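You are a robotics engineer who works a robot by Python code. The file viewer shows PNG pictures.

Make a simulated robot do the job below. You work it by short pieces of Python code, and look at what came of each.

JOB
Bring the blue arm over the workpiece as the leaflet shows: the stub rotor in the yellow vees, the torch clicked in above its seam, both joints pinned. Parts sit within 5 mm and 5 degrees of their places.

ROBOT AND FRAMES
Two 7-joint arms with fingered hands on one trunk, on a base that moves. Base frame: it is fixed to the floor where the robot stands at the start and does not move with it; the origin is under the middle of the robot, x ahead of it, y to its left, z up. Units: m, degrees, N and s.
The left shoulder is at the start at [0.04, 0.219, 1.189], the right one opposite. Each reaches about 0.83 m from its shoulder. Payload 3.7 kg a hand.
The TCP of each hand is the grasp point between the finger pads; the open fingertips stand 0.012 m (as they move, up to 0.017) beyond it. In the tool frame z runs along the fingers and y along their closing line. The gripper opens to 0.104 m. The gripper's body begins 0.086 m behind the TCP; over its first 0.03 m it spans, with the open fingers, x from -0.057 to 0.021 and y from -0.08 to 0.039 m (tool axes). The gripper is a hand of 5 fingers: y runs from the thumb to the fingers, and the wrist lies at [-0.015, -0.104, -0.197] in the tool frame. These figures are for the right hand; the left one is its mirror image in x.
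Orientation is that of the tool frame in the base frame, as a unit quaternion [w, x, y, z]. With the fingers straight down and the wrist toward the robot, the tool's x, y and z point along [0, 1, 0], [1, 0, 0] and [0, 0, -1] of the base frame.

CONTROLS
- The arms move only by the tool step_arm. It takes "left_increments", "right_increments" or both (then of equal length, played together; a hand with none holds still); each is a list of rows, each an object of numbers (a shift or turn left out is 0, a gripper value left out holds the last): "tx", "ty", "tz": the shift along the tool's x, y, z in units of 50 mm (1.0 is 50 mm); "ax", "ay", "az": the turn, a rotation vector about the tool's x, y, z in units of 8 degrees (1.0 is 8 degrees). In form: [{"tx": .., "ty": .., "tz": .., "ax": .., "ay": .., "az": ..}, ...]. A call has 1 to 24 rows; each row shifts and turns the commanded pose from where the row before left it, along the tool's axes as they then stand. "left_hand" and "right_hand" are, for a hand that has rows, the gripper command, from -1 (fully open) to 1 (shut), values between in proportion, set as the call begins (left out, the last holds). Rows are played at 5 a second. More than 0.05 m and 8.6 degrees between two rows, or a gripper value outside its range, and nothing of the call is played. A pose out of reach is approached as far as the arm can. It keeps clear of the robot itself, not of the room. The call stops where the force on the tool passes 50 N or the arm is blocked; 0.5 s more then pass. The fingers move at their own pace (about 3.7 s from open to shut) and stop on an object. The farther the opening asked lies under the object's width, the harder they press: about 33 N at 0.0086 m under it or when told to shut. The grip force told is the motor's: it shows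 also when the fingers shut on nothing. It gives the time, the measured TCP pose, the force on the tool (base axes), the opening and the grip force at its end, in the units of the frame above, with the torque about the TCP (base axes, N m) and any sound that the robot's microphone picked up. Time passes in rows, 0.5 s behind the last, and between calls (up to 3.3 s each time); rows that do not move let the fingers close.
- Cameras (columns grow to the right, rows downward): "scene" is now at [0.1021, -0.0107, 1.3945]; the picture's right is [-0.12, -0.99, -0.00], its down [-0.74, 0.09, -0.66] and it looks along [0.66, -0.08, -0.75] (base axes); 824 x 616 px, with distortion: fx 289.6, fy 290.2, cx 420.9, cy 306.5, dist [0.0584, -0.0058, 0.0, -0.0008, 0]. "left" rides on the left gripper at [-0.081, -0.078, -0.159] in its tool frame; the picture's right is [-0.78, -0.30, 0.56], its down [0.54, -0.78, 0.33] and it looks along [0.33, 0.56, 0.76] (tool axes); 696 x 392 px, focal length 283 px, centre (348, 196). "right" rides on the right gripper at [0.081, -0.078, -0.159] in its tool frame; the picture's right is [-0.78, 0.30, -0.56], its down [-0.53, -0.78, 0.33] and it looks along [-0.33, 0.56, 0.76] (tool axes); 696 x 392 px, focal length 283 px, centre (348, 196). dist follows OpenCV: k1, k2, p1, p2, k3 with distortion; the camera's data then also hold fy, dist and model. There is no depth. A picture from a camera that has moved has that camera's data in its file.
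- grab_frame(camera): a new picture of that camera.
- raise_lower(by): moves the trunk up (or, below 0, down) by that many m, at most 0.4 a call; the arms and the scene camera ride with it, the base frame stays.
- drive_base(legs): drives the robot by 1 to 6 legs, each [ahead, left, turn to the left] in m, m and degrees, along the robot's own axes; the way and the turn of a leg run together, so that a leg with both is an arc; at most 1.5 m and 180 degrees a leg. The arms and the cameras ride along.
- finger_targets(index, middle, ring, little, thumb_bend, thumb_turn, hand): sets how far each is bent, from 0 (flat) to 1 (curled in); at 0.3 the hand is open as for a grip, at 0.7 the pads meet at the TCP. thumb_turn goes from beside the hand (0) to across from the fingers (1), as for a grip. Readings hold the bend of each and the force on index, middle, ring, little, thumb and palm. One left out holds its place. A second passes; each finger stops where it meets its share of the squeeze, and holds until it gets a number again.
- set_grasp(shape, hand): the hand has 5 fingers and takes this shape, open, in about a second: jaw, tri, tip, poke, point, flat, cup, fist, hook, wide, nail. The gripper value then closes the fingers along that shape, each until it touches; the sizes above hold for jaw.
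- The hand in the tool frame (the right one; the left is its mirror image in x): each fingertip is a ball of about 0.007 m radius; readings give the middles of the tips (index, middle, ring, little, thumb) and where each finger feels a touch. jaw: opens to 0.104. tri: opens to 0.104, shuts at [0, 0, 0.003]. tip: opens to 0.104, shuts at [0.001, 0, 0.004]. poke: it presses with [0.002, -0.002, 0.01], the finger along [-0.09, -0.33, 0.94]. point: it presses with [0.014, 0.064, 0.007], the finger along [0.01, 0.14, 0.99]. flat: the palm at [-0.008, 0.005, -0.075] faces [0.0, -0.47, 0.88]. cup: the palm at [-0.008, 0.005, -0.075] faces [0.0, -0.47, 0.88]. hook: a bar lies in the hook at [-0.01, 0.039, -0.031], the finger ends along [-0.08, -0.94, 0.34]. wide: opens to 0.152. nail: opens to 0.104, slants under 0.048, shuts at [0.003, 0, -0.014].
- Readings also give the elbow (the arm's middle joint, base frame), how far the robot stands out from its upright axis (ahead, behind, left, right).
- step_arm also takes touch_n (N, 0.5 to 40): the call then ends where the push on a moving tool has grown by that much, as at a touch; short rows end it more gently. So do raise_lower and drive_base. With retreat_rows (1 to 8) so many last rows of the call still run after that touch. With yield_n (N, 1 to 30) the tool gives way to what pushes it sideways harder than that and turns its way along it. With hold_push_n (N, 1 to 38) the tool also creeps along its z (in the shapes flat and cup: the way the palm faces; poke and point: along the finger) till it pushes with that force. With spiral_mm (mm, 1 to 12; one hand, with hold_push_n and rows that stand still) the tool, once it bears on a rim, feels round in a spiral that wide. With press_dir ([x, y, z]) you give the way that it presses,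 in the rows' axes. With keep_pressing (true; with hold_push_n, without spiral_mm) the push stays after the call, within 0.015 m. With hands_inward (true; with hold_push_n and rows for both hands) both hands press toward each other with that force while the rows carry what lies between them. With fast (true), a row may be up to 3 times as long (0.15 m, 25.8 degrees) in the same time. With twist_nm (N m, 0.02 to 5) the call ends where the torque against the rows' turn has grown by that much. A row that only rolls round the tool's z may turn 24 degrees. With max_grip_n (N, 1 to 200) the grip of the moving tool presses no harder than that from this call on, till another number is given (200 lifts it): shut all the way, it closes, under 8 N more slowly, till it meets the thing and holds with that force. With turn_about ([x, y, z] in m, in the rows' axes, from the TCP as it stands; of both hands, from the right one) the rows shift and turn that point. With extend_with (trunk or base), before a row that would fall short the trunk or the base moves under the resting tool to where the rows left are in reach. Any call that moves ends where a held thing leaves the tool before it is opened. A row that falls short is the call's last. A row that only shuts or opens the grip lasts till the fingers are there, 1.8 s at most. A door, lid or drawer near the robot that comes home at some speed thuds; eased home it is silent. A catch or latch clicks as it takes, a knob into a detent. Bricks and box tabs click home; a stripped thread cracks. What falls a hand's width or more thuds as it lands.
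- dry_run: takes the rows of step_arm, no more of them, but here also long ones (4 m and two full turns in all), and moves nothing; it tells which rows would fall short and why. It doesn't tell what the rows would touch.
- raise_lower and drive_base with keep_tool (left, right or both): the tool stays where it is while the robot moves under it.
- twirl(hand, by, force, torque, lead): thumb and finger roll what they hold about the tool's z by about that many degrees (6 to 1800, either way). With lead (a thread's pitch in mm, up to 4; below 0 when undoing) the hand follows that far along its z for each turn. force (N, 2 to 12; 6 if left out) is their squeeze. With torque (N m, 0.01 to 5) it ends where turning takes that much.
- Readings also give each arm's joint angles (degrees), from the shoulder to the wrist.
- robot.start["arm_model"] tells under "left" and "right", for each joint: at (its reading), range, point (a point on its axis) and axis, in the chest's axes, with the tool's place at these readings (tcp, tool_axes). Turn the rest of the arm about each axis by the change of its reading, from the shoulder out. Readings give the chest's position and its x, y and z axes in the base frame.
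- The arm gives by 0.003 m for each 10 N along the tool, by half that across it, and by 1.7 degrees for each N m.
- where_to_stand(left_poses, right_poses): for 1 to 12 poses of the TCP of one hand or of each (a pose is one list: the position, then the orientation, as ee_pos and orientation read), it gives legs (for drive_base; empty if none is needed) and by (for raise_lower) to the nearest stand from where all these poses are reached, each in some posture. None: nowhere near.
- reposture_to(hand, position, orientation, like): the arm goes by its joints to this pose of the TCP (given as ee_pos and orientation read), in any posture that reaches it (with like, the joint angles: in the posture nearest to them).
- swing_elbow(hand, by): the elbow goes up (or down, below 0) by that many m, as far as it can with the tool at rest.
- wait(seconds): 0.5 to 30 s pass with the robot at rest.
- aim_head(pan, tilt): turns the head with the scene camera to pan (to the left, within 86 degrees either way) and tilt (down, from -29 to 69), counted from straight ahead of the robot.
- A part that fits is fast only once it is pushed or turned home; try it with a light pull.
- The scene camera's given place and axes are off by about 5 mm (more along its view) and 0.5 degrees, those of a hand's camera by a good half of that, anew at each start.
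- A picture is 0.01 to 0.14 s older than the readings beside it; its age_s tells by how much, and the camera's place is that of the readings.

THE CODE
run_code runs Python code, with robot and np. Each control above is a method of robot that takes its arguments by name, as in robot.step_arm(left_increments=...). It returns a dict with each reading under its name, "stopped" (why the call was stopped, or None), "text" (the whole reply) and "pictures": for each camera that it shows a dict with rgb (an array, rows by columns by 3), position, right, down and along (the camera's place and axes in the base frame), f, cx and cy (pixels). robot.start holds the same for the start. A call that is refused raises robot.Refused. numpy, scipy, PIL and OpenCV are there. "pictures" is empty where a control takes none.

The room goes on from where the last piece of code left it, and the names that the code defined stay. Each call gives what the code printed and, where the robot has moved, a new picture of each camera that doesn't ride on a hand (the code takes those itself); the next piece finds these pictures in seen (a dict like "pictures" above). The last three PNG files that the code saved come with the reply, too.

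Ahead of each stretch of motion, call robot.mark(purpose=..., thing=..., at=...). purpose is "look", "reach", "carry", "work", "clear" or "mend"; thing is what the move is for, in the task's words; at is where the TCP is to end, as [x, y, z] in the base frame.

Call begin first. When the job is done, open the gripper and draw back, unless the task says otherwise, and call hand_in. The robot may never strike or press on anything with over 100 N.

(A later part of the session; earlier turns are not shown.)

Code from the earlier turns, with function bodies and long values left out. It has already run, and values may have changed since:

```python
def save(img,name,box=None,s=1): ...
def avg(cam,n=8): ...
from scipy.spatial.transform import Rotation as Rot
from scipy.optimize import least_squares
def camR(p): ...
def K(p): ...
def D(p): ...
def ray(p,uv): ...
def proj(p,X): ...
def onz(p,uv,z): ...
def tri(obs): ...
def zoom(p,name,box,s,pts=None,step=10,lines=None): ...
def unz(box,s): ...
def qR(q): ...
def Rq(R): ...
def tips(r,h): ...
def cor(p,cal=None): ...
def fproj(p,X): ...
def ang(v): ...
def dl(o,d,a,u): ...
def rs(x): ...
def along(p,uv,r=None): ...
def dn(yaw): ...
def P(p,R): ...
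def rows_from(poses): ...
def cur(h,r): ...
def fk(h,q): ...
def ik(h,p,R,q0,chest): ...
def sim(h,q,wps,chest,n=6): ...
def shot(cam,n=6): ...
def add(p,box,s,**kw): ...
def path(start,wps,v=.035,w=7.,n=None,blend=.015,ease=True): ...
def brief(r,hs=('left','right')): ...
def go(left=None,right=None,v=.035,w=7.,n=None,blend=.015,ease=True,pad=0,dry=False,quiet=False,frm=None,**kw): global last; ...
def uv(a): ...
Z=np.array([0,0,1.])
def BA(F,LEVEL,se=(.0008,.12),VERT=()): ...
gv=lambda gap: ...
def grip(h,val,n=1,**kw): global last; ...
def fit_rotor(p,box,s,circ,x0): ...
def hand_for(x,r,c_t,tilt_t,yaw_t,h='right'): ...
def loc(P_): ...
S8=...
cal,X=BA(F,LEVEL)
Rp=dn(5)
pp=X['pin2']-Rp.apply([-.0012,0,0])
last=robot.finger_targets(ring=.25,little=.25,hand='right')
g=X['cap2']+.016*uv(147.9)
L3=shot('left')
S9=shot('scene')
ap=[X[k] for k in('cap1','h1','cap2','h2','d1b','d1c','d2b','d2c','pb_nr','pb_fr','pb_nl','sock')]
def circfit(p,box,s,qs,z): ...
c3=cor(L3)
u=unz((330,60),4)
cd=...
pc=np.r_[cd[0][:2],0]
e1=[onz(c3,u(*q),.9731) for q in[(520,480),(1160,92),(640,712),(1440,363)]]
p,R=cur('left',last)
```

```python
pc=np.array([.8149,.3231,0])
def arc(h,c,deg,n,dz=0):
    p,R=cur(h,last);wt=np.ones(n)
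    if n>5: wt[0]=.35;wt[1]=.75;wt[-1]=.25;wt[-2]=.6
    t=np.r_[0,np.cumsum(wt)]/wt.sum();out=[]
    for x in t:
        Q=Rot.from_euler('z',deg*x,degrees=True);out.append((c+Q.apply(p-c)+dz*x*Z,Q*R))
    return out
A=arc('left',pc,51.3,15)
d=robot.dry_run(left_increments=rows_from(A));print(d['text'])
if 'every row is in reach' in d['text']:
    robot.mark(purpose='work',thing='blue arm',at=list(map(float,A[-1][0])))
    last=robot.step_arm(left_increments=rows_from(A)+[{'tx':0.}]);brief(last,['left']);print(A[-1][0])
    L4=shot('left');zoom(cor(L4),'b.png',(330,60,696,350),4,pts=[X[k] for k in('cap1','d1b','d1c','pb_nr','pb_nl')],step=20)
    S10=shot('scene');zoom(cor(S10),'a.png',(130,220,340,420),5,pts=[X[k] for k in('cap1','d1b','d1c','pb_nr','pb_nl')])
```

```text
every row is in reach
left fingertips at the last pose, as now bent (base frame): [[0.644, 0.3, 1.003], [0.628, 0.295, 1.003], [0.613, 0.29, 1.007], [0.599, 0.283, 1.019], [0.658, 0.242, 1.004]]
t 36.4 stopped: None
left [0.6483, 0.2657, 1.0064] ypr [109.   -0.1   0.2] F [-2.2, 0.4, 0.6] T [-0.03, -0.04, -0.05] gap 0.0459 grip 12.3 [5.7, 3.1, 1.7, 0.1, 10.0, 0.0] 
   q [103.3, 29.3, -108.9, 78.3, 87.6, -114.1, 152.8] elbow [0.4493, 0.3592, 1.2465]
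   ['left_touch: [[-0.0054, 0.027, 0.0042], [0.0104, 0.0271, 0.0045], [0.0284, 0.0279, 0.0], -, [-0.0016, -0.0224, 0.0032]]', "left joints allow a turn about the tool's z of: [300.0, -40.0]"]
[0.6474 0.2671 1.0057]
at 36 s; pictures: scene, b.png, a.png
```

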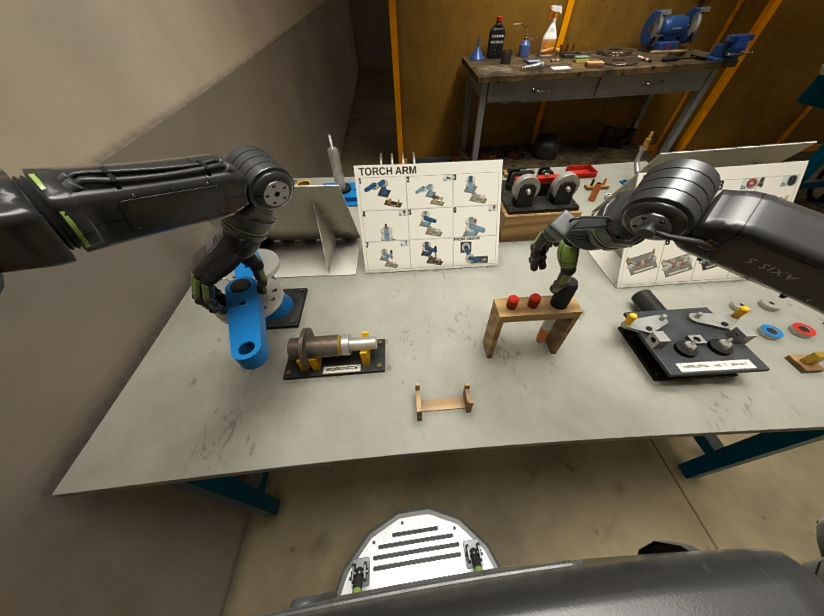

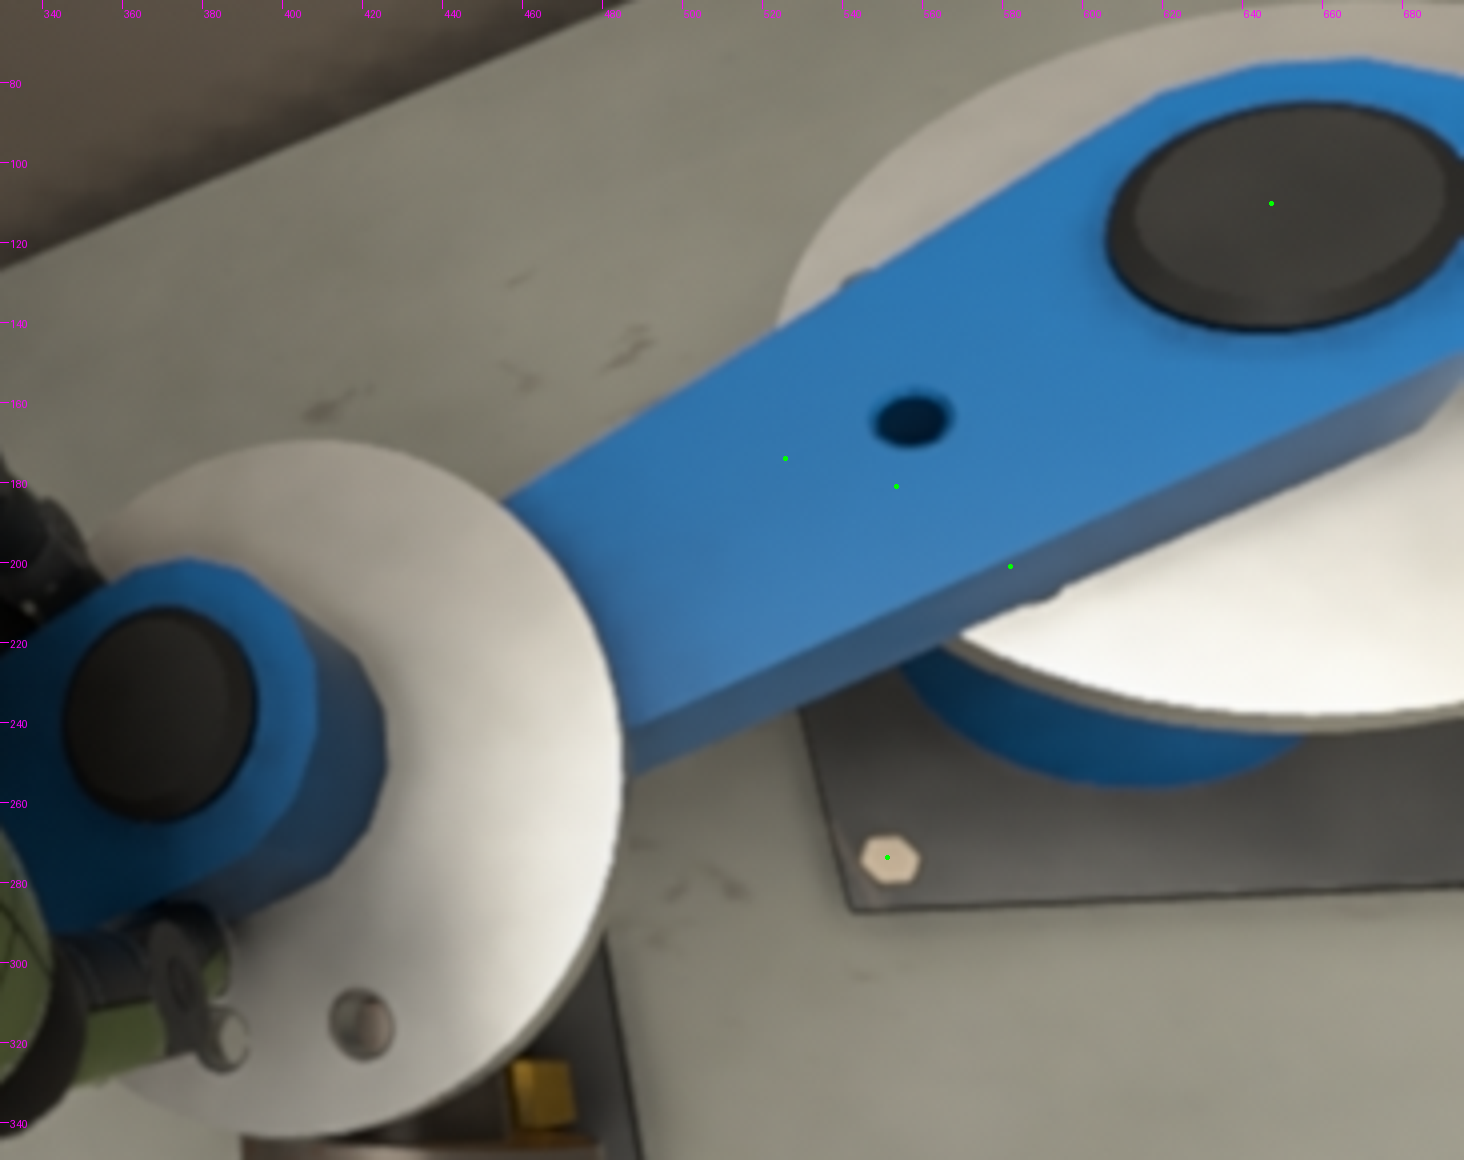

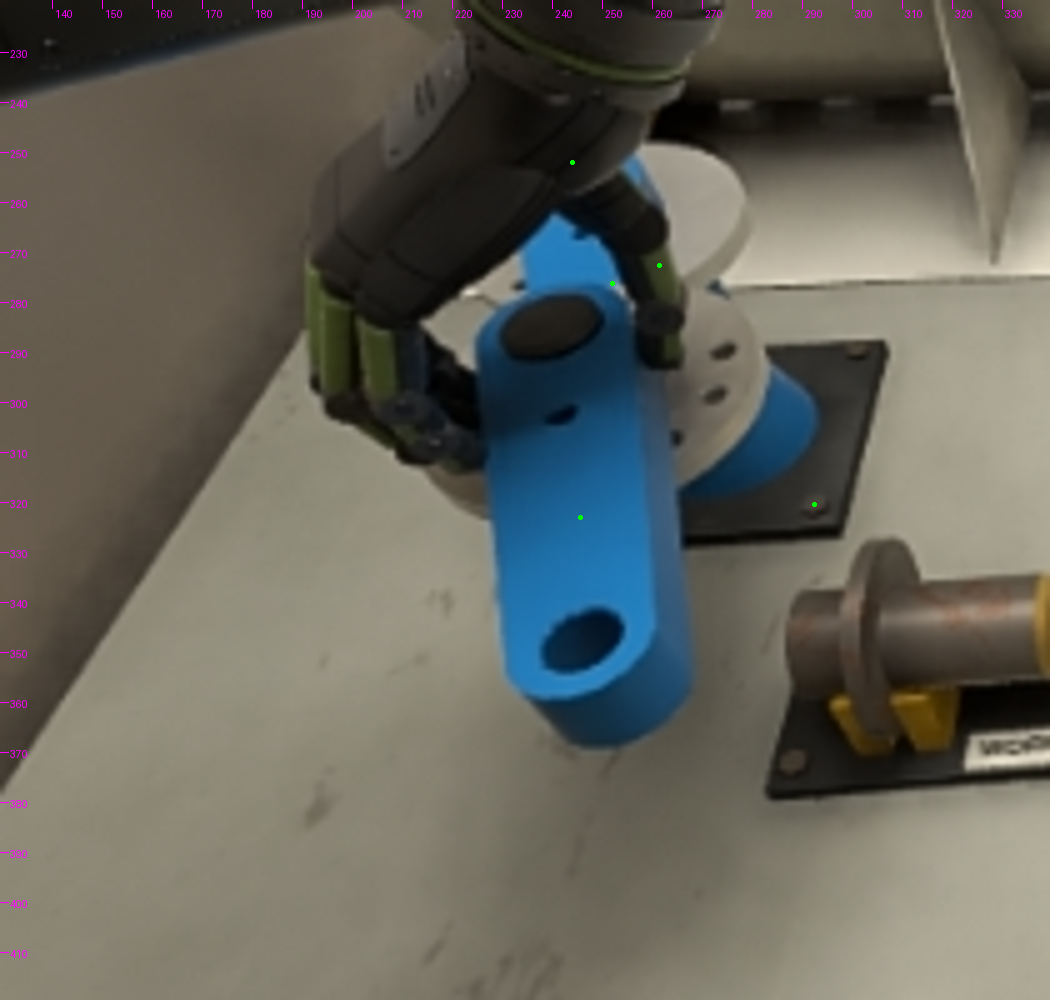

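```python
c4=cor(L4);u=unz((330,60),4)
d1=circfit(c4,(330,60),4,[(778,322),(800,255),(860,187),(1000,89),(1150,30),(1330,3),(962,634),(1100,686),(1250,712),(1440,711)],.9428);print('disc1',d1)
cp=circfit(c4,(330,60),4,[(1105,240),(1150,152),(1310,100),(1430,128),(1265,333),(1400,300),(1160,311)],.9735);print('cap',cp)
d2=circfit(c4,(330,60),4,[(100,530),(200,462),(320,439),(460,473),(580,595),(622,760),(580,925),(450,1081),(290,1136),(140,1097)],.9836);print('disc2',d2)
print('link',ang(d2[0]-d1[0]),np.linalg.norm((d2[0]-d1[0])[:2]),ang(d2[0]-cp[0]))
e1=[onz(c4,u(*q),.9731) for q in[(520,488),(1150,100),(645,718),(1440,361)]];print(ang(e1[0]-e1[1]),ang(e1[2]-e1[3]))
print('plate',ang(onz(c4,u(860,912),.788)-onz(c4,u(1455,886),.788)))
h1=circfit(c4,(330,60),4,[(870,425),(917,388),(955,415),(908,449)],.9731);print('hole',h1)
for q in[(1026,605),(1062,588),(841,287),(876,269)]: w=onz(c4,u(*q),.9428)[:2]-d1[0][:2];print(np.linalg.norm(w),ang(w))
for q in[(1012,603),(1075,579)]: w=onz(c3,u(*q),.9428)[:2]-cd[0][:2];print('old',np.linalg.norm(w),ang(w)+50)
print(onz(c4,u(890,860),.795),X['pb_nr'])
print('old plate',ang(onz(c3,u(760,748),.788)-onz(c3,u(1305,1021),.788))+90)
for q in[(362,1024),(220,1040)]: w=onz(c4,u(*q),.9836)[:2]-d2[0][:2];print('d2',np.linalg.norm(w),ang(w))
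```

```text
disc1 (array([0.8159, 0.3216, 0.0597]), array([ 0.1,  1. , -0.3, -0.7,  0.1,  0.1, -0.3, -0.4, -0.1,  0.6]))
cap (array([0.8168, 0.3227, 0.0175]), array([-0.3,  0. ,  0.2, -0.1,  0.2, -0.2,  0.2]))
disc2 (array([0.6651, 0.2727, 0.0595]), array([-0.6,  0.1, -0. ,  0.5,  0.4,  0.1, -0.9, -0.4,  0.4,  0.4]))
link 197.97222282092176 0.15855789219302954 198.26422819121262
199.51521435053834 196.0360790729412
plate 177.85548855159155
hole (array([0.7715, 0.3074, 0.005 ]), array([ 0.1, -0.1,  0.1, -0.1]))
0.05084963058983235 225.699232279225
0.04628494291105121 228.68263425938443
0.05173558427822885 146.61730643905196
0.047848671301537554 141.3589211914452
old 0.05191529743880057 222.84241398233468
old 0.04475421330785204 228.48023663319762
[0.7563 0.2675 0.795 ] [0.756  0.2681 0.7952]
old plate 178.20639216304107
d2 0.04703570733763811 288.02537737531117
d2 0.047195325576313944 258.12829822234505
at 36 s; pictures: none, as the robot has not moved
```

```python
H1=np.r_[h1[0][:2],.9731];E2=np.r_[d2[0][:2],0]
robot.mark(purpose='reach',thing='pin',at=list(map(float,pp)))
def slow_path(h,wps,v=.03,w=7.,blend=.015,tail=(.6,.3,.12),head=(.5,)):
    dense=path(cur(h,last),wps,v,w,n=300,blend=blend,ease=False)
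    T=len(path(cur(h,last),wps,v/50,w/50,None,0,False))/50
    m=max(0,int(np.ceil(T-sum(tail)-sum(head))));wt=np.r_[head,np.ones(m),tail]
    t=np.r_[0,np.cumsum(wt)]/wt.sum()
    return [dense[int(round(x*300))] for x in t]
def play(left=None,right=None,pad=0,dry=False,**kw):
    global last
    a={h:rows_from(x) for h,x in(('left',left),('right',right)) if x is not None}
    n=max(len(x) for x in a.values())+pad
    b={h+'_increments':x+[{'tx':0.}]*(n-len(x)) for h,x in a.items()}
    if dry: t=robot.dry_run(**b)['text'];print(n,t);return 'fall short' not in t
    last=robot.step_arm(**b,**kw);brief(last,list(a));return last
play(left=[cur('left',last)],right=slow_path('right',[(pp,Rp)],v=.022),left_hand=gv(.075))
print(pp)
R9=shot('right');zoom(cor(R9),'a.png',(200,130,460,350),5,step=20,pts=[X[k] for k in X if k[:2] in('pi','to','rk')])
L5=shot('left');zoom(cor(L5),'b.png',(330,60,696,350),4,pts=[H1],step=20)
```

```text
t 38.8 stopped: None
left [0.6471, 0.2685, 1.0066] ypr [109.    0.1   0.3] F [-1.0, 0.4, -0.2] T [-0.01, 0.01, -0.05] gap 0.0761 grip 0.0 [0.0, 0.0, 0.1, 0.1, 0.1, 0.1] 
   q [103.4, 29.5, -108.8, 78.5, 87.5, -114.2, 152.8] elbow [0.4513, 0.3592, 1.2504]
right [0.6102, -0.286, 0.9572] ypr [ 4.9 -0.2  0.2] F [0.8, -0.5, 0.9] T [0.01, 0.03, 0.0] gap 0.0459 grip 0.0 [0.0, 0.1, 0.0, 0.1, 0.0, 0.1] 
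   q [71.3, 70.2, -74.5, 118.4, -123.4, 64.3, -131.5] elbow [0.2898, -0.5122, 1.1541]
   ["left joints allow a turn about the tool's z of: [300.0, -40.0]", "right joints allow a turn about the tool's z of: [320.0, -20.0]"]
[ 0.6105 -0.2872  0.9595]
at 39 s; pictures: scene, a.png, b.png
```

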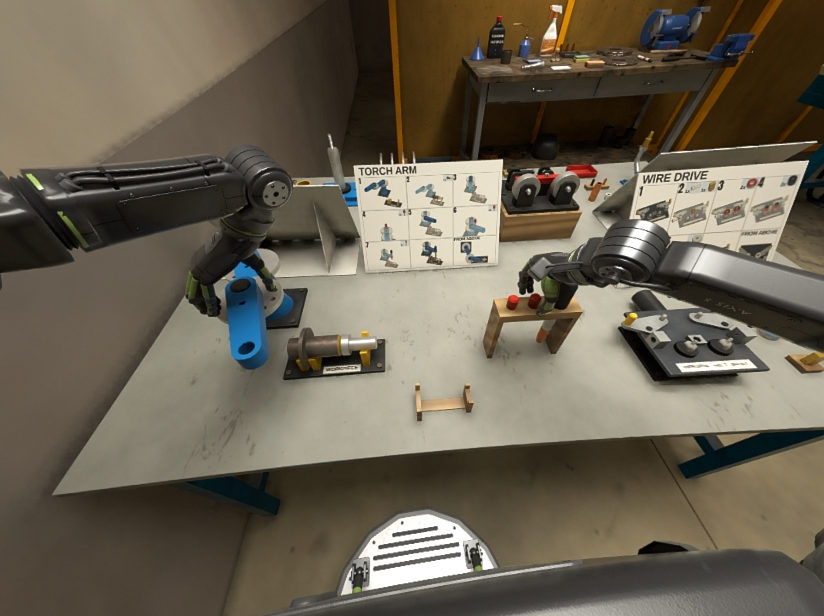

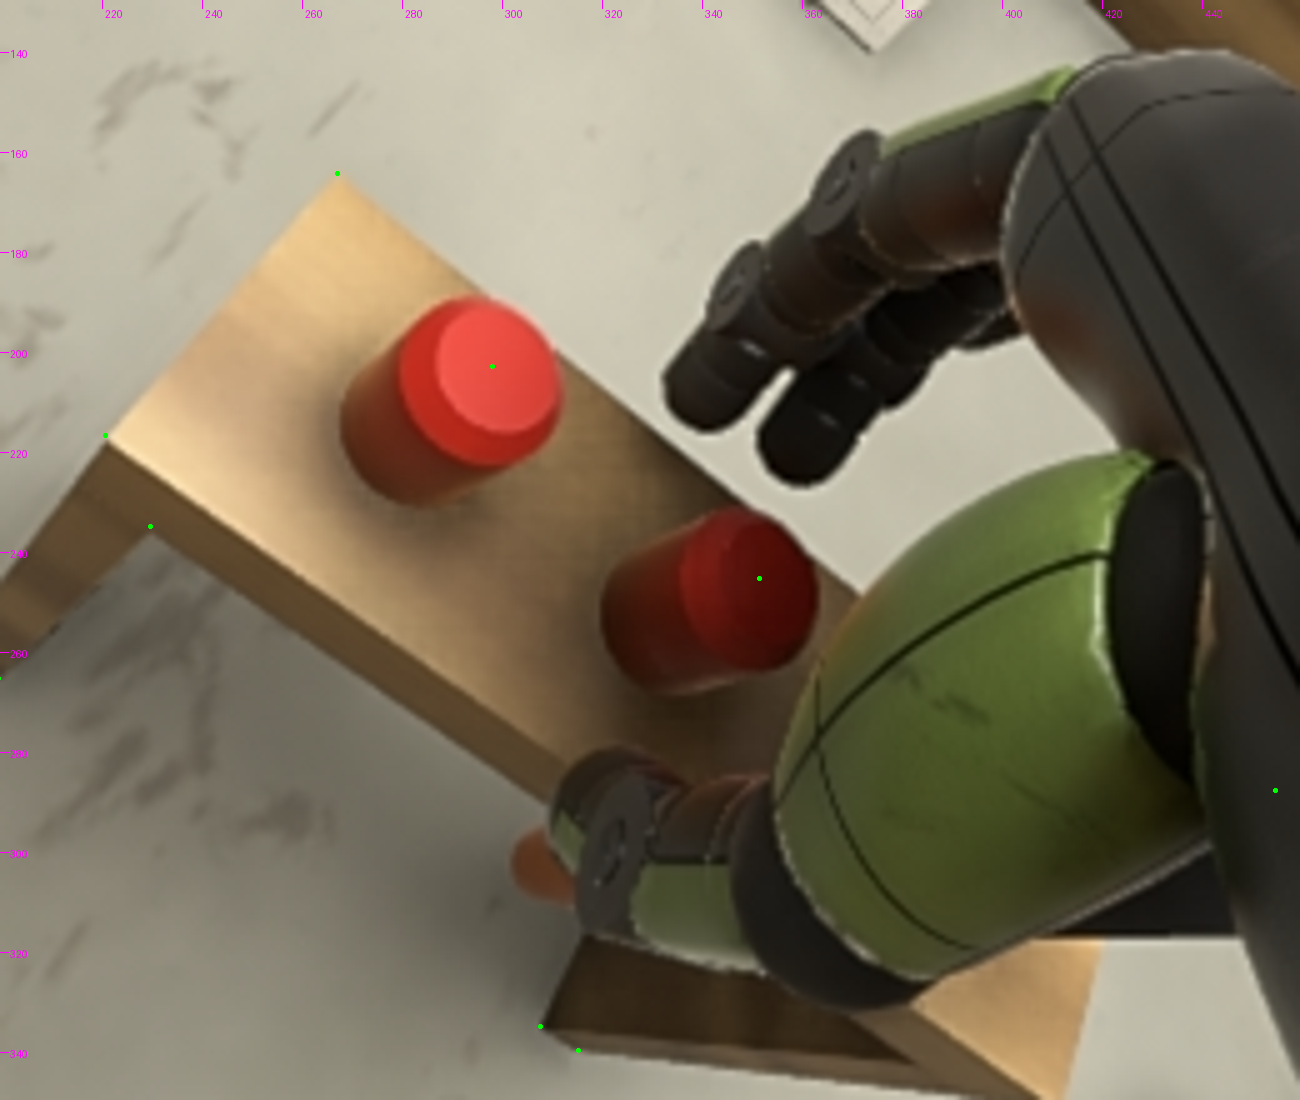

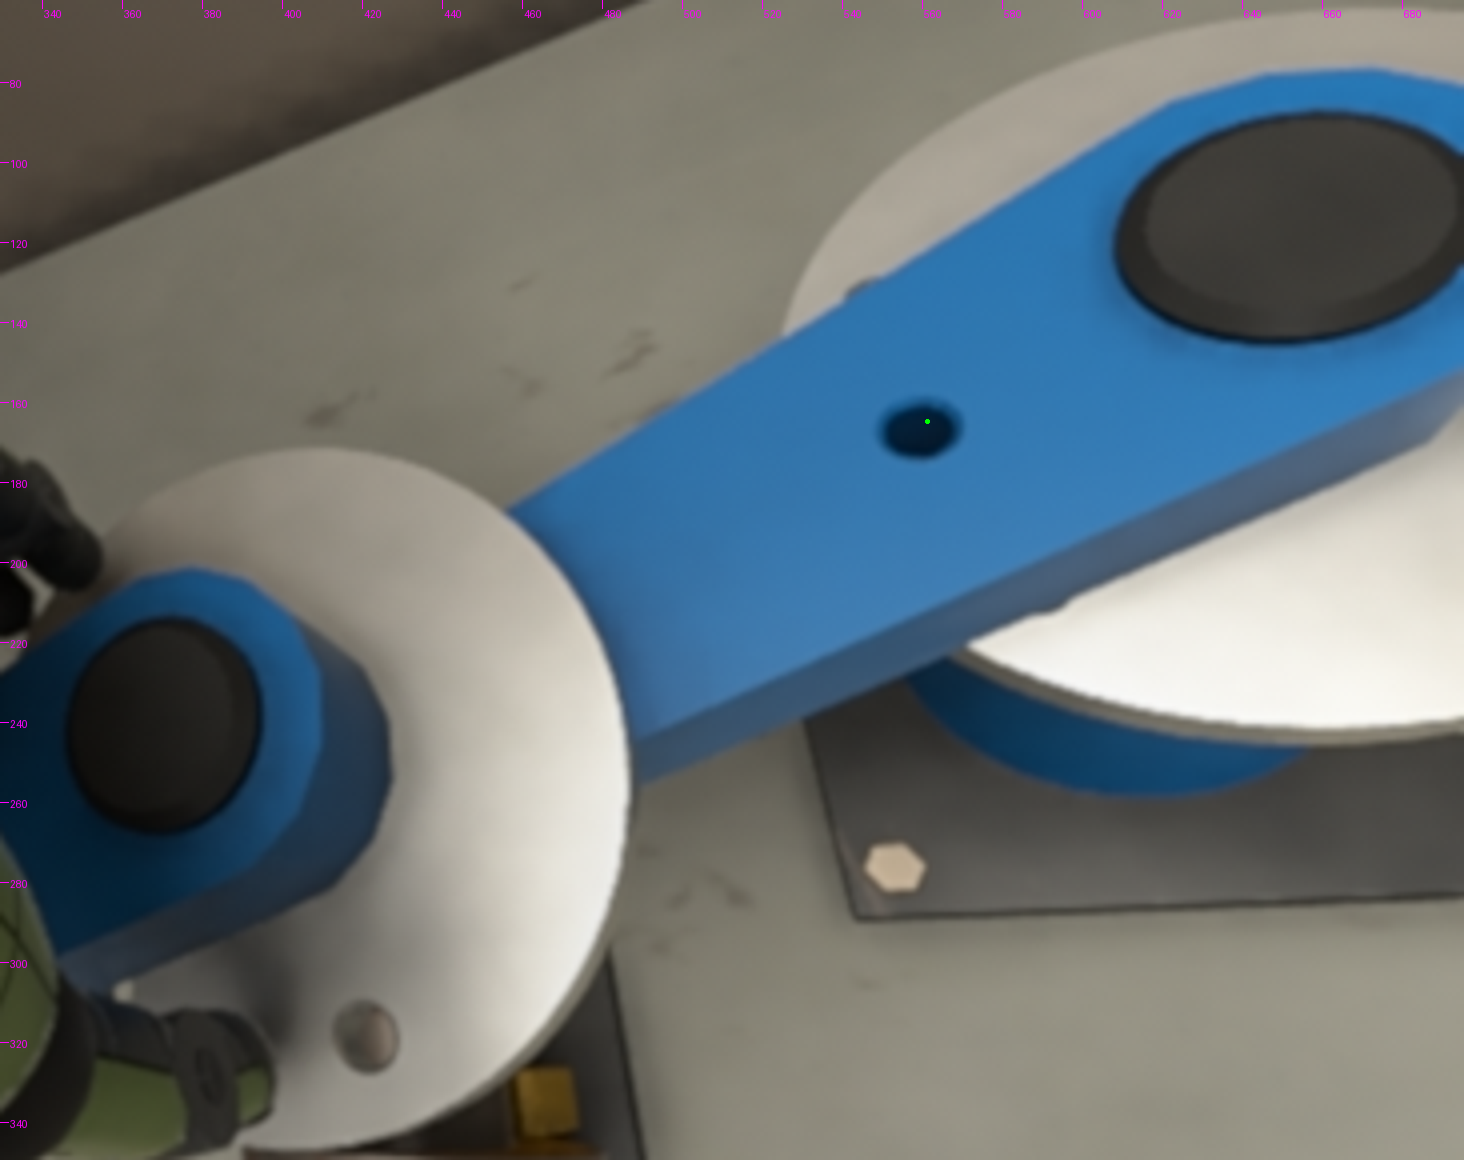

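```python
def totool(r,h,Pw): p,R=cur(h,r);return R.inv().apply(np.array(Pw)-p)
c9=cor(R9)
t=circfit(c9,(200,130),5,[(716,575),(735,525),(770,519),(812,580),(800,631),(765,645),(730,622)],.9668);print(t)
b=circfit(c9,(200,130),5,[(601,610),(612,655),(640,687),(680,695),(610,575)],.9403);print(b)
t1_=circfit(c9,(200,130),5,[(435,355),(455,311),(495,306),(545,345),(560,390),(510,433),(460,410)],.967);print(t1_)
off=totool(last,'right',np.r_[(t[0][:2]+b[0][:2])/2,.954]);print(off)
p,R=cur('right',last)
if abs(off[0])>.0012: play(right=[(p,R),(p+R.apply([off[0]+.0004,off[1],-.001]),R)])
last=robot.finger_targets(index=.75,middle=.75,thumb_bend=.75,hand='right');brief(last,['right']);print(last['right_fingertips'],last['right_bend'])
R10=shot('right');G10=last;zoom(cor(R10),'a.png',(200,130,460,350),5,step=20,pts=[X[k] for k in X if k[:2] in('pi','to','rk')])
```

```text
(array([ 0.6108, -0.2892,  0.0081]), array([-0.5,  0.1,  0.4, -0.4,  0. ,  0.3,  0.1]))
(array([ 0.6112, -0.2901,  0.011 ]), array([ 0. , -0.1,  0.1, -0. ,  0. ]))
(array([ 0.6128, -0.2442,  0.0082]), array([-0.1,  0.4, -0.1, -0.6,  0.5,  0.2, -0.4]))
[-0.0037  0.0005  0.0032]
t 39.4 stopped: None
right [0.6113, -0.2897, 0.9586] ypr [ 4.9 -0.2  0.2] F [0.5, -0.7, 0.2] T [0.01, 0.02, 0.04] gap 0.0459 grip 0.1 [0.0, 0.1, 0.1, 0.1, 0.0, 0.0] 
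   q [71.3, 70.6, -74.4, 118.1, -122.9, 63.9, -132.3] elbow [0.2878, -0.5123, 1.1548]
   ["right joints allow a turn about the tool's z of: [320.0, -20.0]"]
t 40.7 stopped: None
right [0.6091, -0.2903, 0.9583] ypr [ 4.9 -0.1  0.2] F [-4.7, -4.5, 3.2] T [-0.01, 0.09, -0.04] gap 0.0145 grip 30.4 [14.9, 20.5, 0.0, 0.1, 25.9, 0.1] 
   q [71.4, 70.7, -74.4, 118.0, -122.7, 64.2, -132.4] elbow [0.2878, -0.5123, 1.1548]
   ['left_mean force: [0.17, -0.17, 0.11]', 'right_mean force: [-1.57, -0.74, 0.87]', 'right_touch: [[0.0063, 0.0147, 0.0038], [-0.0081, 0.005, 0.0047], -, -, [0.0053, -0.0073, 0.0053]]']
[[0.0064, 0.0177, 0.0039], [-0.0119, 0.0078, -0.0011], [-0.0283, 0.0666, -0.0024], [-0.0447, 0.0608, -0.0212], [0.0053, -0.0116, 0.0052]] [0.62, 0.71, 0.25, 0.26, 0.74, 0.99]
at 41 s; pictures: scene, a.png
```

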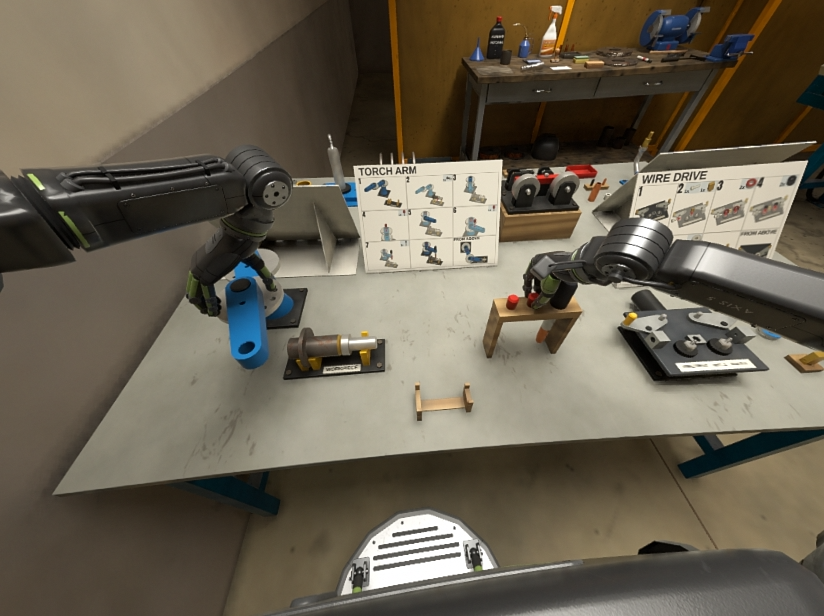

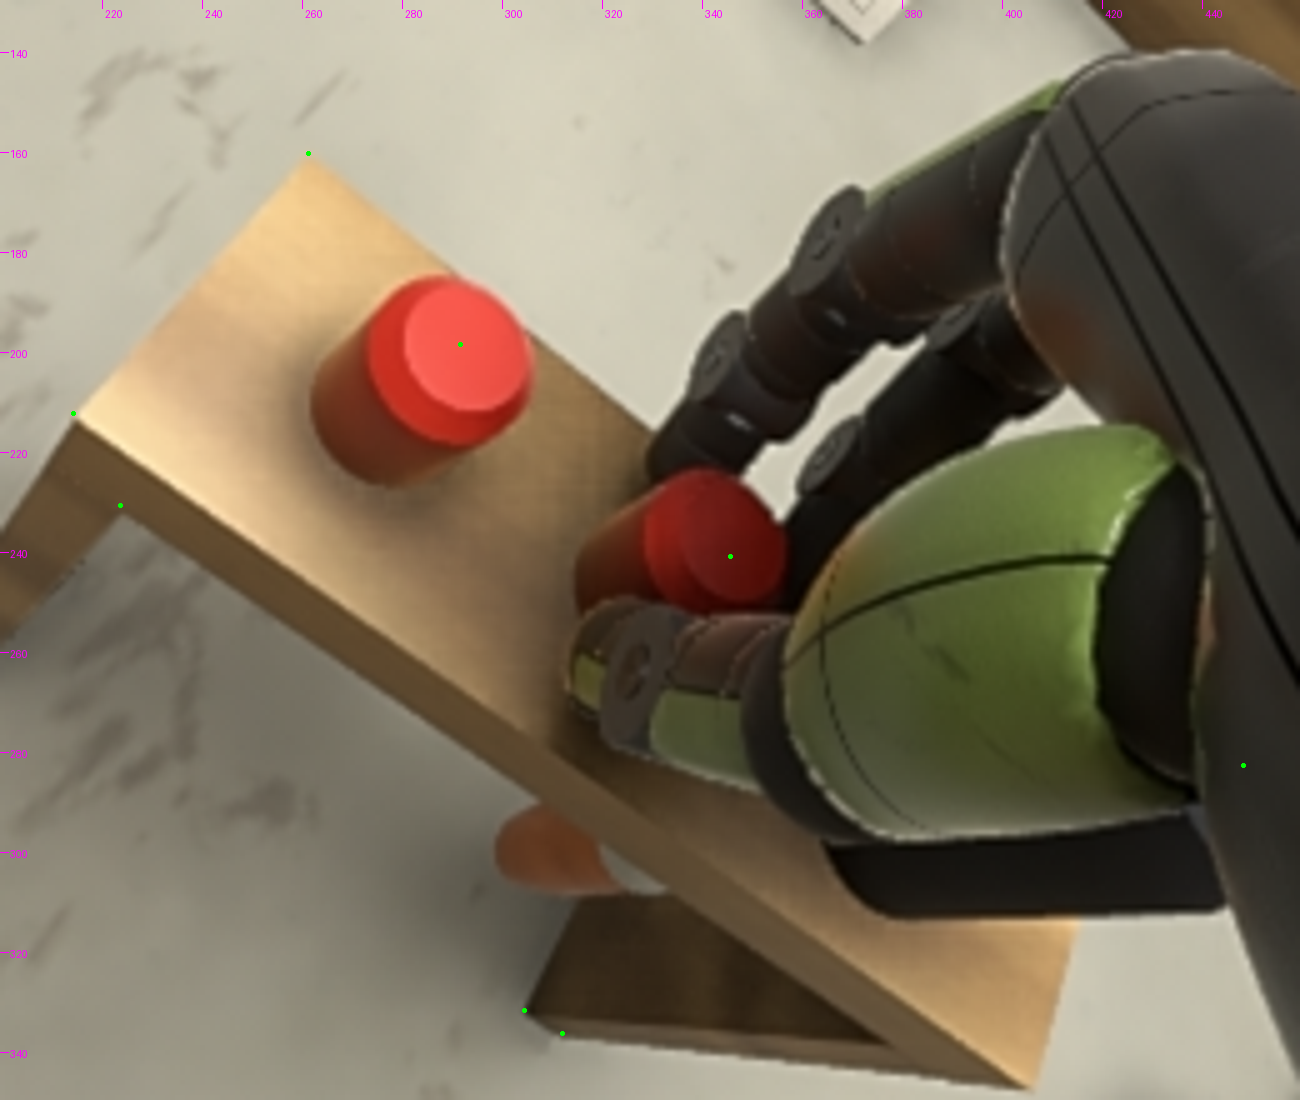

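```python
p0=shot('right',2);print(np.abs(p0['rgb'][200:300,300:400].astype(float)-R10['rgb'][200:300,300:400]).mean())
p,R=cur('right',last);pl,Rl=cur('left',last)
robot.mark(purpose='carry',thing='pin',at=list(map(float,p+.075*Z)))
play(left=slow_path('left',[(pl+.04*Z,Rl),(pl+np.array([0,-.02,.085]),dn(85))],v=.02),
     right=slow_path('right',[(p+np.array([-.0005,-.0005,.006]),R),(p+np.array([-.0005,-.0005,.075]),R)],v=.014,blend=0,head=(.3,.6),tail=(.6,.3)))
print(last['right_fingertips'],last['right_bend'])
R11=shot('right');G11=last;zoom(cor(R11),'a.png',(250,180,410,320),8,step=10)
S11=shot('scene');zoom(cor(S11),'b.png',(490,225,610,325),10,step=10)
```

```text
1.3605333333333334
t 42.0 stopped: stopped in row 5 (right hand): the held thing left the tool; the commanded pose is now the measured one
left [0.6489, 0.2582, 1.0693] ypr [97.2 -0.1  0. ] F [-0.6, -0.5, 0.3] T [0.0, 0.0, 0.01] gap 0.0764 grip 0.1 [0.0, 0.0, 0.0, 0.0, 0.1, 0.0] 
   q [119.1, 26.9, -121.4, 82.9, 95.8, -107.2, 142.0] elbow [0.4292, 0.3478, 1.3209]
right [0.6118, -0.2887, 0.9996] ypr [ 4.8 -0.1  0.2] F [0.5, 0.3, -0.1] T [0.0, 0.07, -0.03] gap 0.0019 grip 0.0 [0.1, 0.0, 0.0, 0.1, 0.0, 0.0] 
   q [76.1, 70.4, -71.7, 118.3, -117.3, 69.2, -134.5] elbow [0.2926, -0.51, 1.1658]
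   ["left joints allow a turn about the tool's z of: [260.0, -50.0]", "right joints allow a turn about the tool's z of: [320.0, -20.0]", 'stopped in row 5 (right hand): the held thing left the tool; the commanded pose is now the measured one']
[[0.0049, -0.0041, -0.005], [-0.0135, 0.0071, -0.0026], [-0.0283, 0.0666, -0.0024], [-0.0447, 0.0608, -0.0212], [-0.0096, -0.0019, 0.0003]] [0.75, 0.72, 0.25, 0.26, 0.76, 1.0]
at 42 s; pictures: scene, a.png, b.png
```

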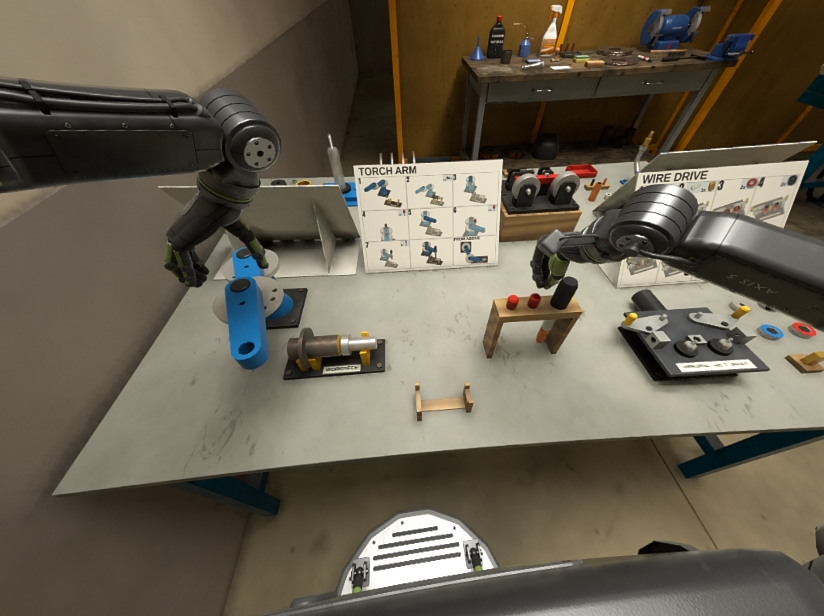

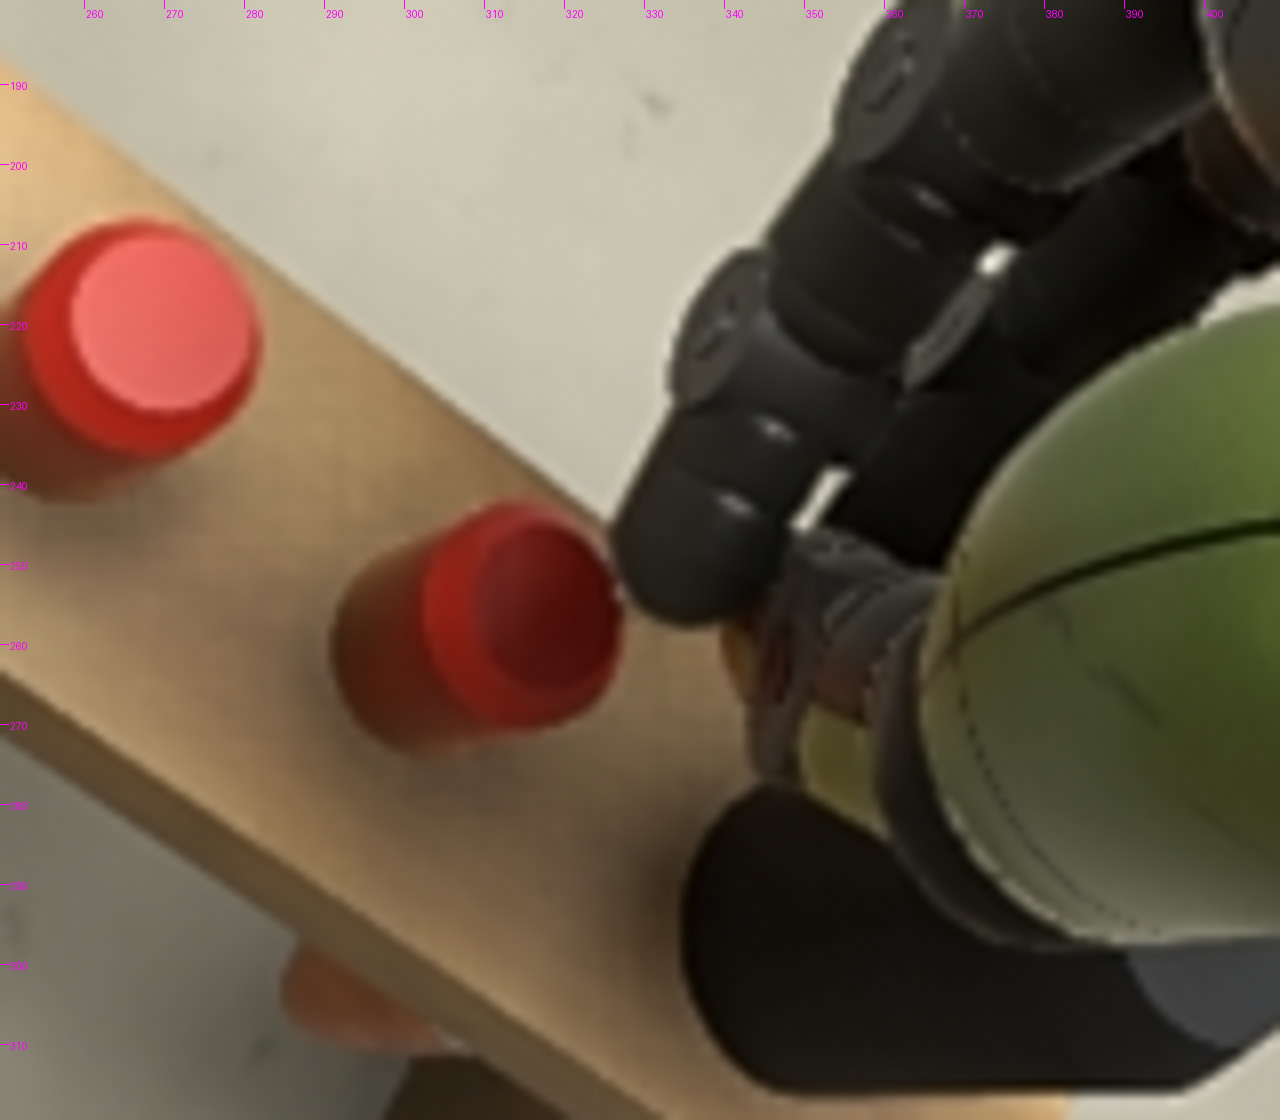

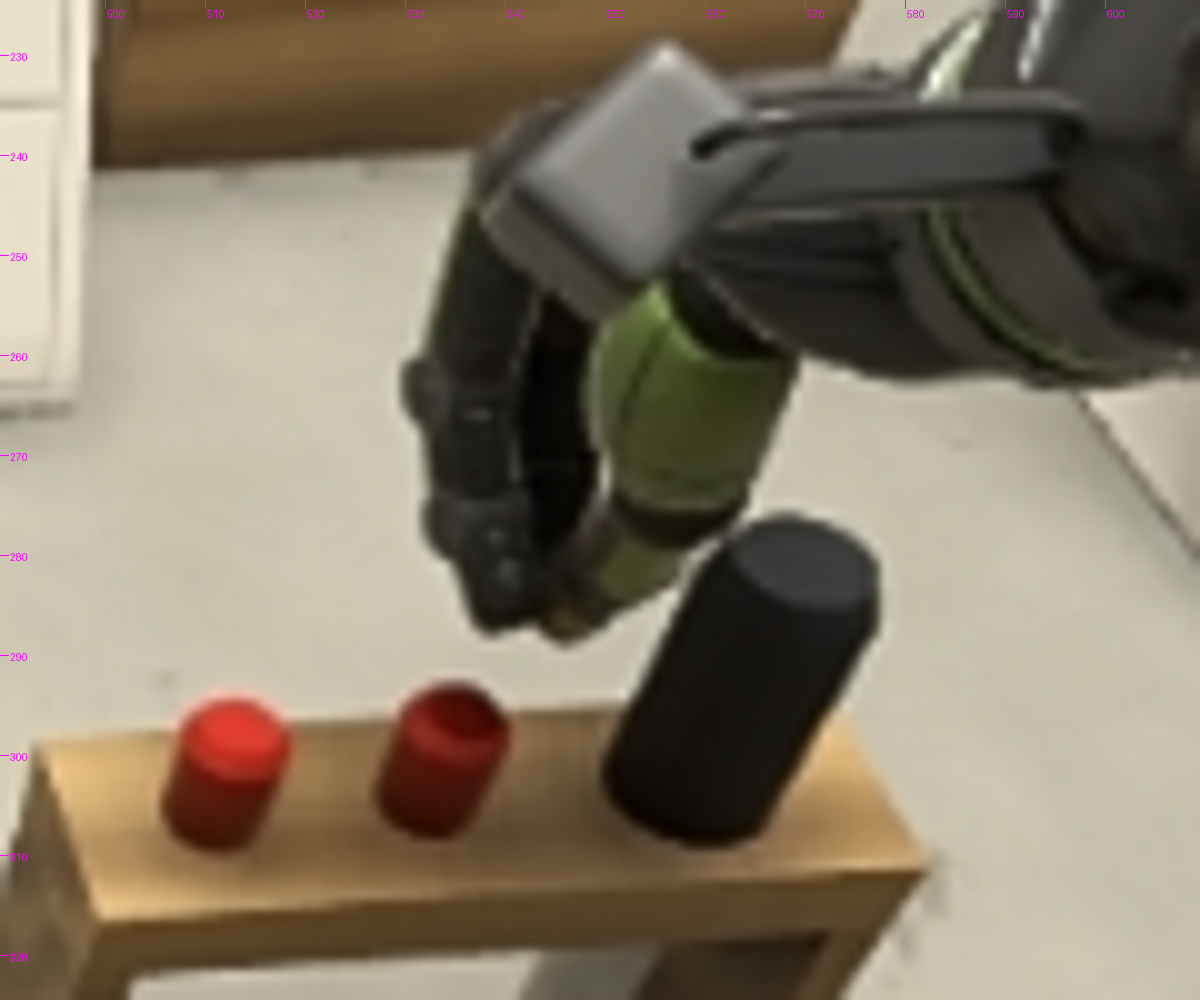

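```python
p,R=cur('right',last);pl,Rl=cur('left',last)
tp=np.array([.6065,-.3435,.985])
robot.mark(purpose='mend',thing='pin',at=list(map(float,p+.05*Z)))
play(left=slow_path('left',[(np.array([.64,.20,1.10]),dn(60)),(np.array([.63,.10,1.09]),dn(-5))],v=.035,w=8,tail=(.6,.3)),
     right=slow_path('right',[(p+.05*Z,dn(0))],v=.02,tail=(.5,)))
robot.mark(purpose='reach',thing='torch',at=list(map(float,tp)))
last=robot.set_grasp(shape='tri',hand='right')
last=robot.drive_base(legs=[[0,-.05,0]]);brief(last);print(last['robot x, y, heading'],last['right_fingertips'])
R12=shot('right');zoom(cor(R12),'a.png',(150,130,460,392),4,step=20,pts=[X[k] for k in X if k[:2] in('pi','to','rk')])
S12=shot('scene');zoom(cor(S12),'b.png',(450,240,590,370),8,step=10,pts=[X[k] for k in X if k[:2] in('pi','to','rk')])
```

```text
t 45.9 stopped: None
left [0.6296, 0.0993, 1.0896] ypr [-4.8  0.  -0.3] F [0.2, 0.2, -0.2] T [0.0, -0.04, -0.02] gap 0.0764 grip 0.1 [0.0, 0.0, 0.0, 0.1, 0.0, 0.0] 
   q [121.5, 36.1, -109.4, 111.1, 77.7, -67.5, 74.1] elbow [0.4034, 0.3882, 1.3213]
right [0.6122, -0.2886, 1.0499] ypr [-0.   0.1  0.1] F [0.6, 0.0, 0.3] T [0.0, 0.01, 0.04] gap 0.0019 grip 0.1 [0.1, 0.1, 0.0, 0.0, 0.0, 0.1] 
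   q [81.8, 68.0, -68.3, 117.9, -114.1, 79.3, -131.0] elbow [0.3066, -0.5054, 1.1804]
   ["left joints allow a turn about the tool's z of: [180.0, -140.0]", "right joints allow a turn about the tool's z of: [320.0, -30.0]"]
t 48.4 stopped: None
left [0.6293, 0.0476, 1.0894] ypr [-4.9  0.  -0.2] F [0.9, 0.0, -0.4] T [0.02, 0.0, 0.01] gap 0.0764 grip 0.0 [0.1, 0.1, 0.0, 0.0, 0.1, 0.0] 
   q [121.4, 35.9, -109.4, 111.0, 77.7, -67.6, 74.1] elbow [0.4016, 0.339, 1.3253]
right [0.6118, -0.3394, 1.0503] ypr [0.  0.  0.2] F [-0.8, 0.3, 0.3] T [0.02, 0.04, -0.01] gap 0.1036 grip 0.0 [0.0, 0.1, 0.1, 0.0, 0.1, 0.0] 
   q [81.8, 67.9, -68.3, 117.9, -114.2, 79.3, -130.9] elbow [0.3075, -0.5565, 1.1756]
[0.1322, -0.0519, -0.2] [[0.0089, 0.0588, 0.0031], [-0.0088, 0.0591, 0.0041], [-0.0245, -0.0078, -0.055], [-0.036, -0.0077, -0.0612], [0.0006, -0.0584, 0.0021]]
at 48 s; pictures: scene, a.png, b.png
```

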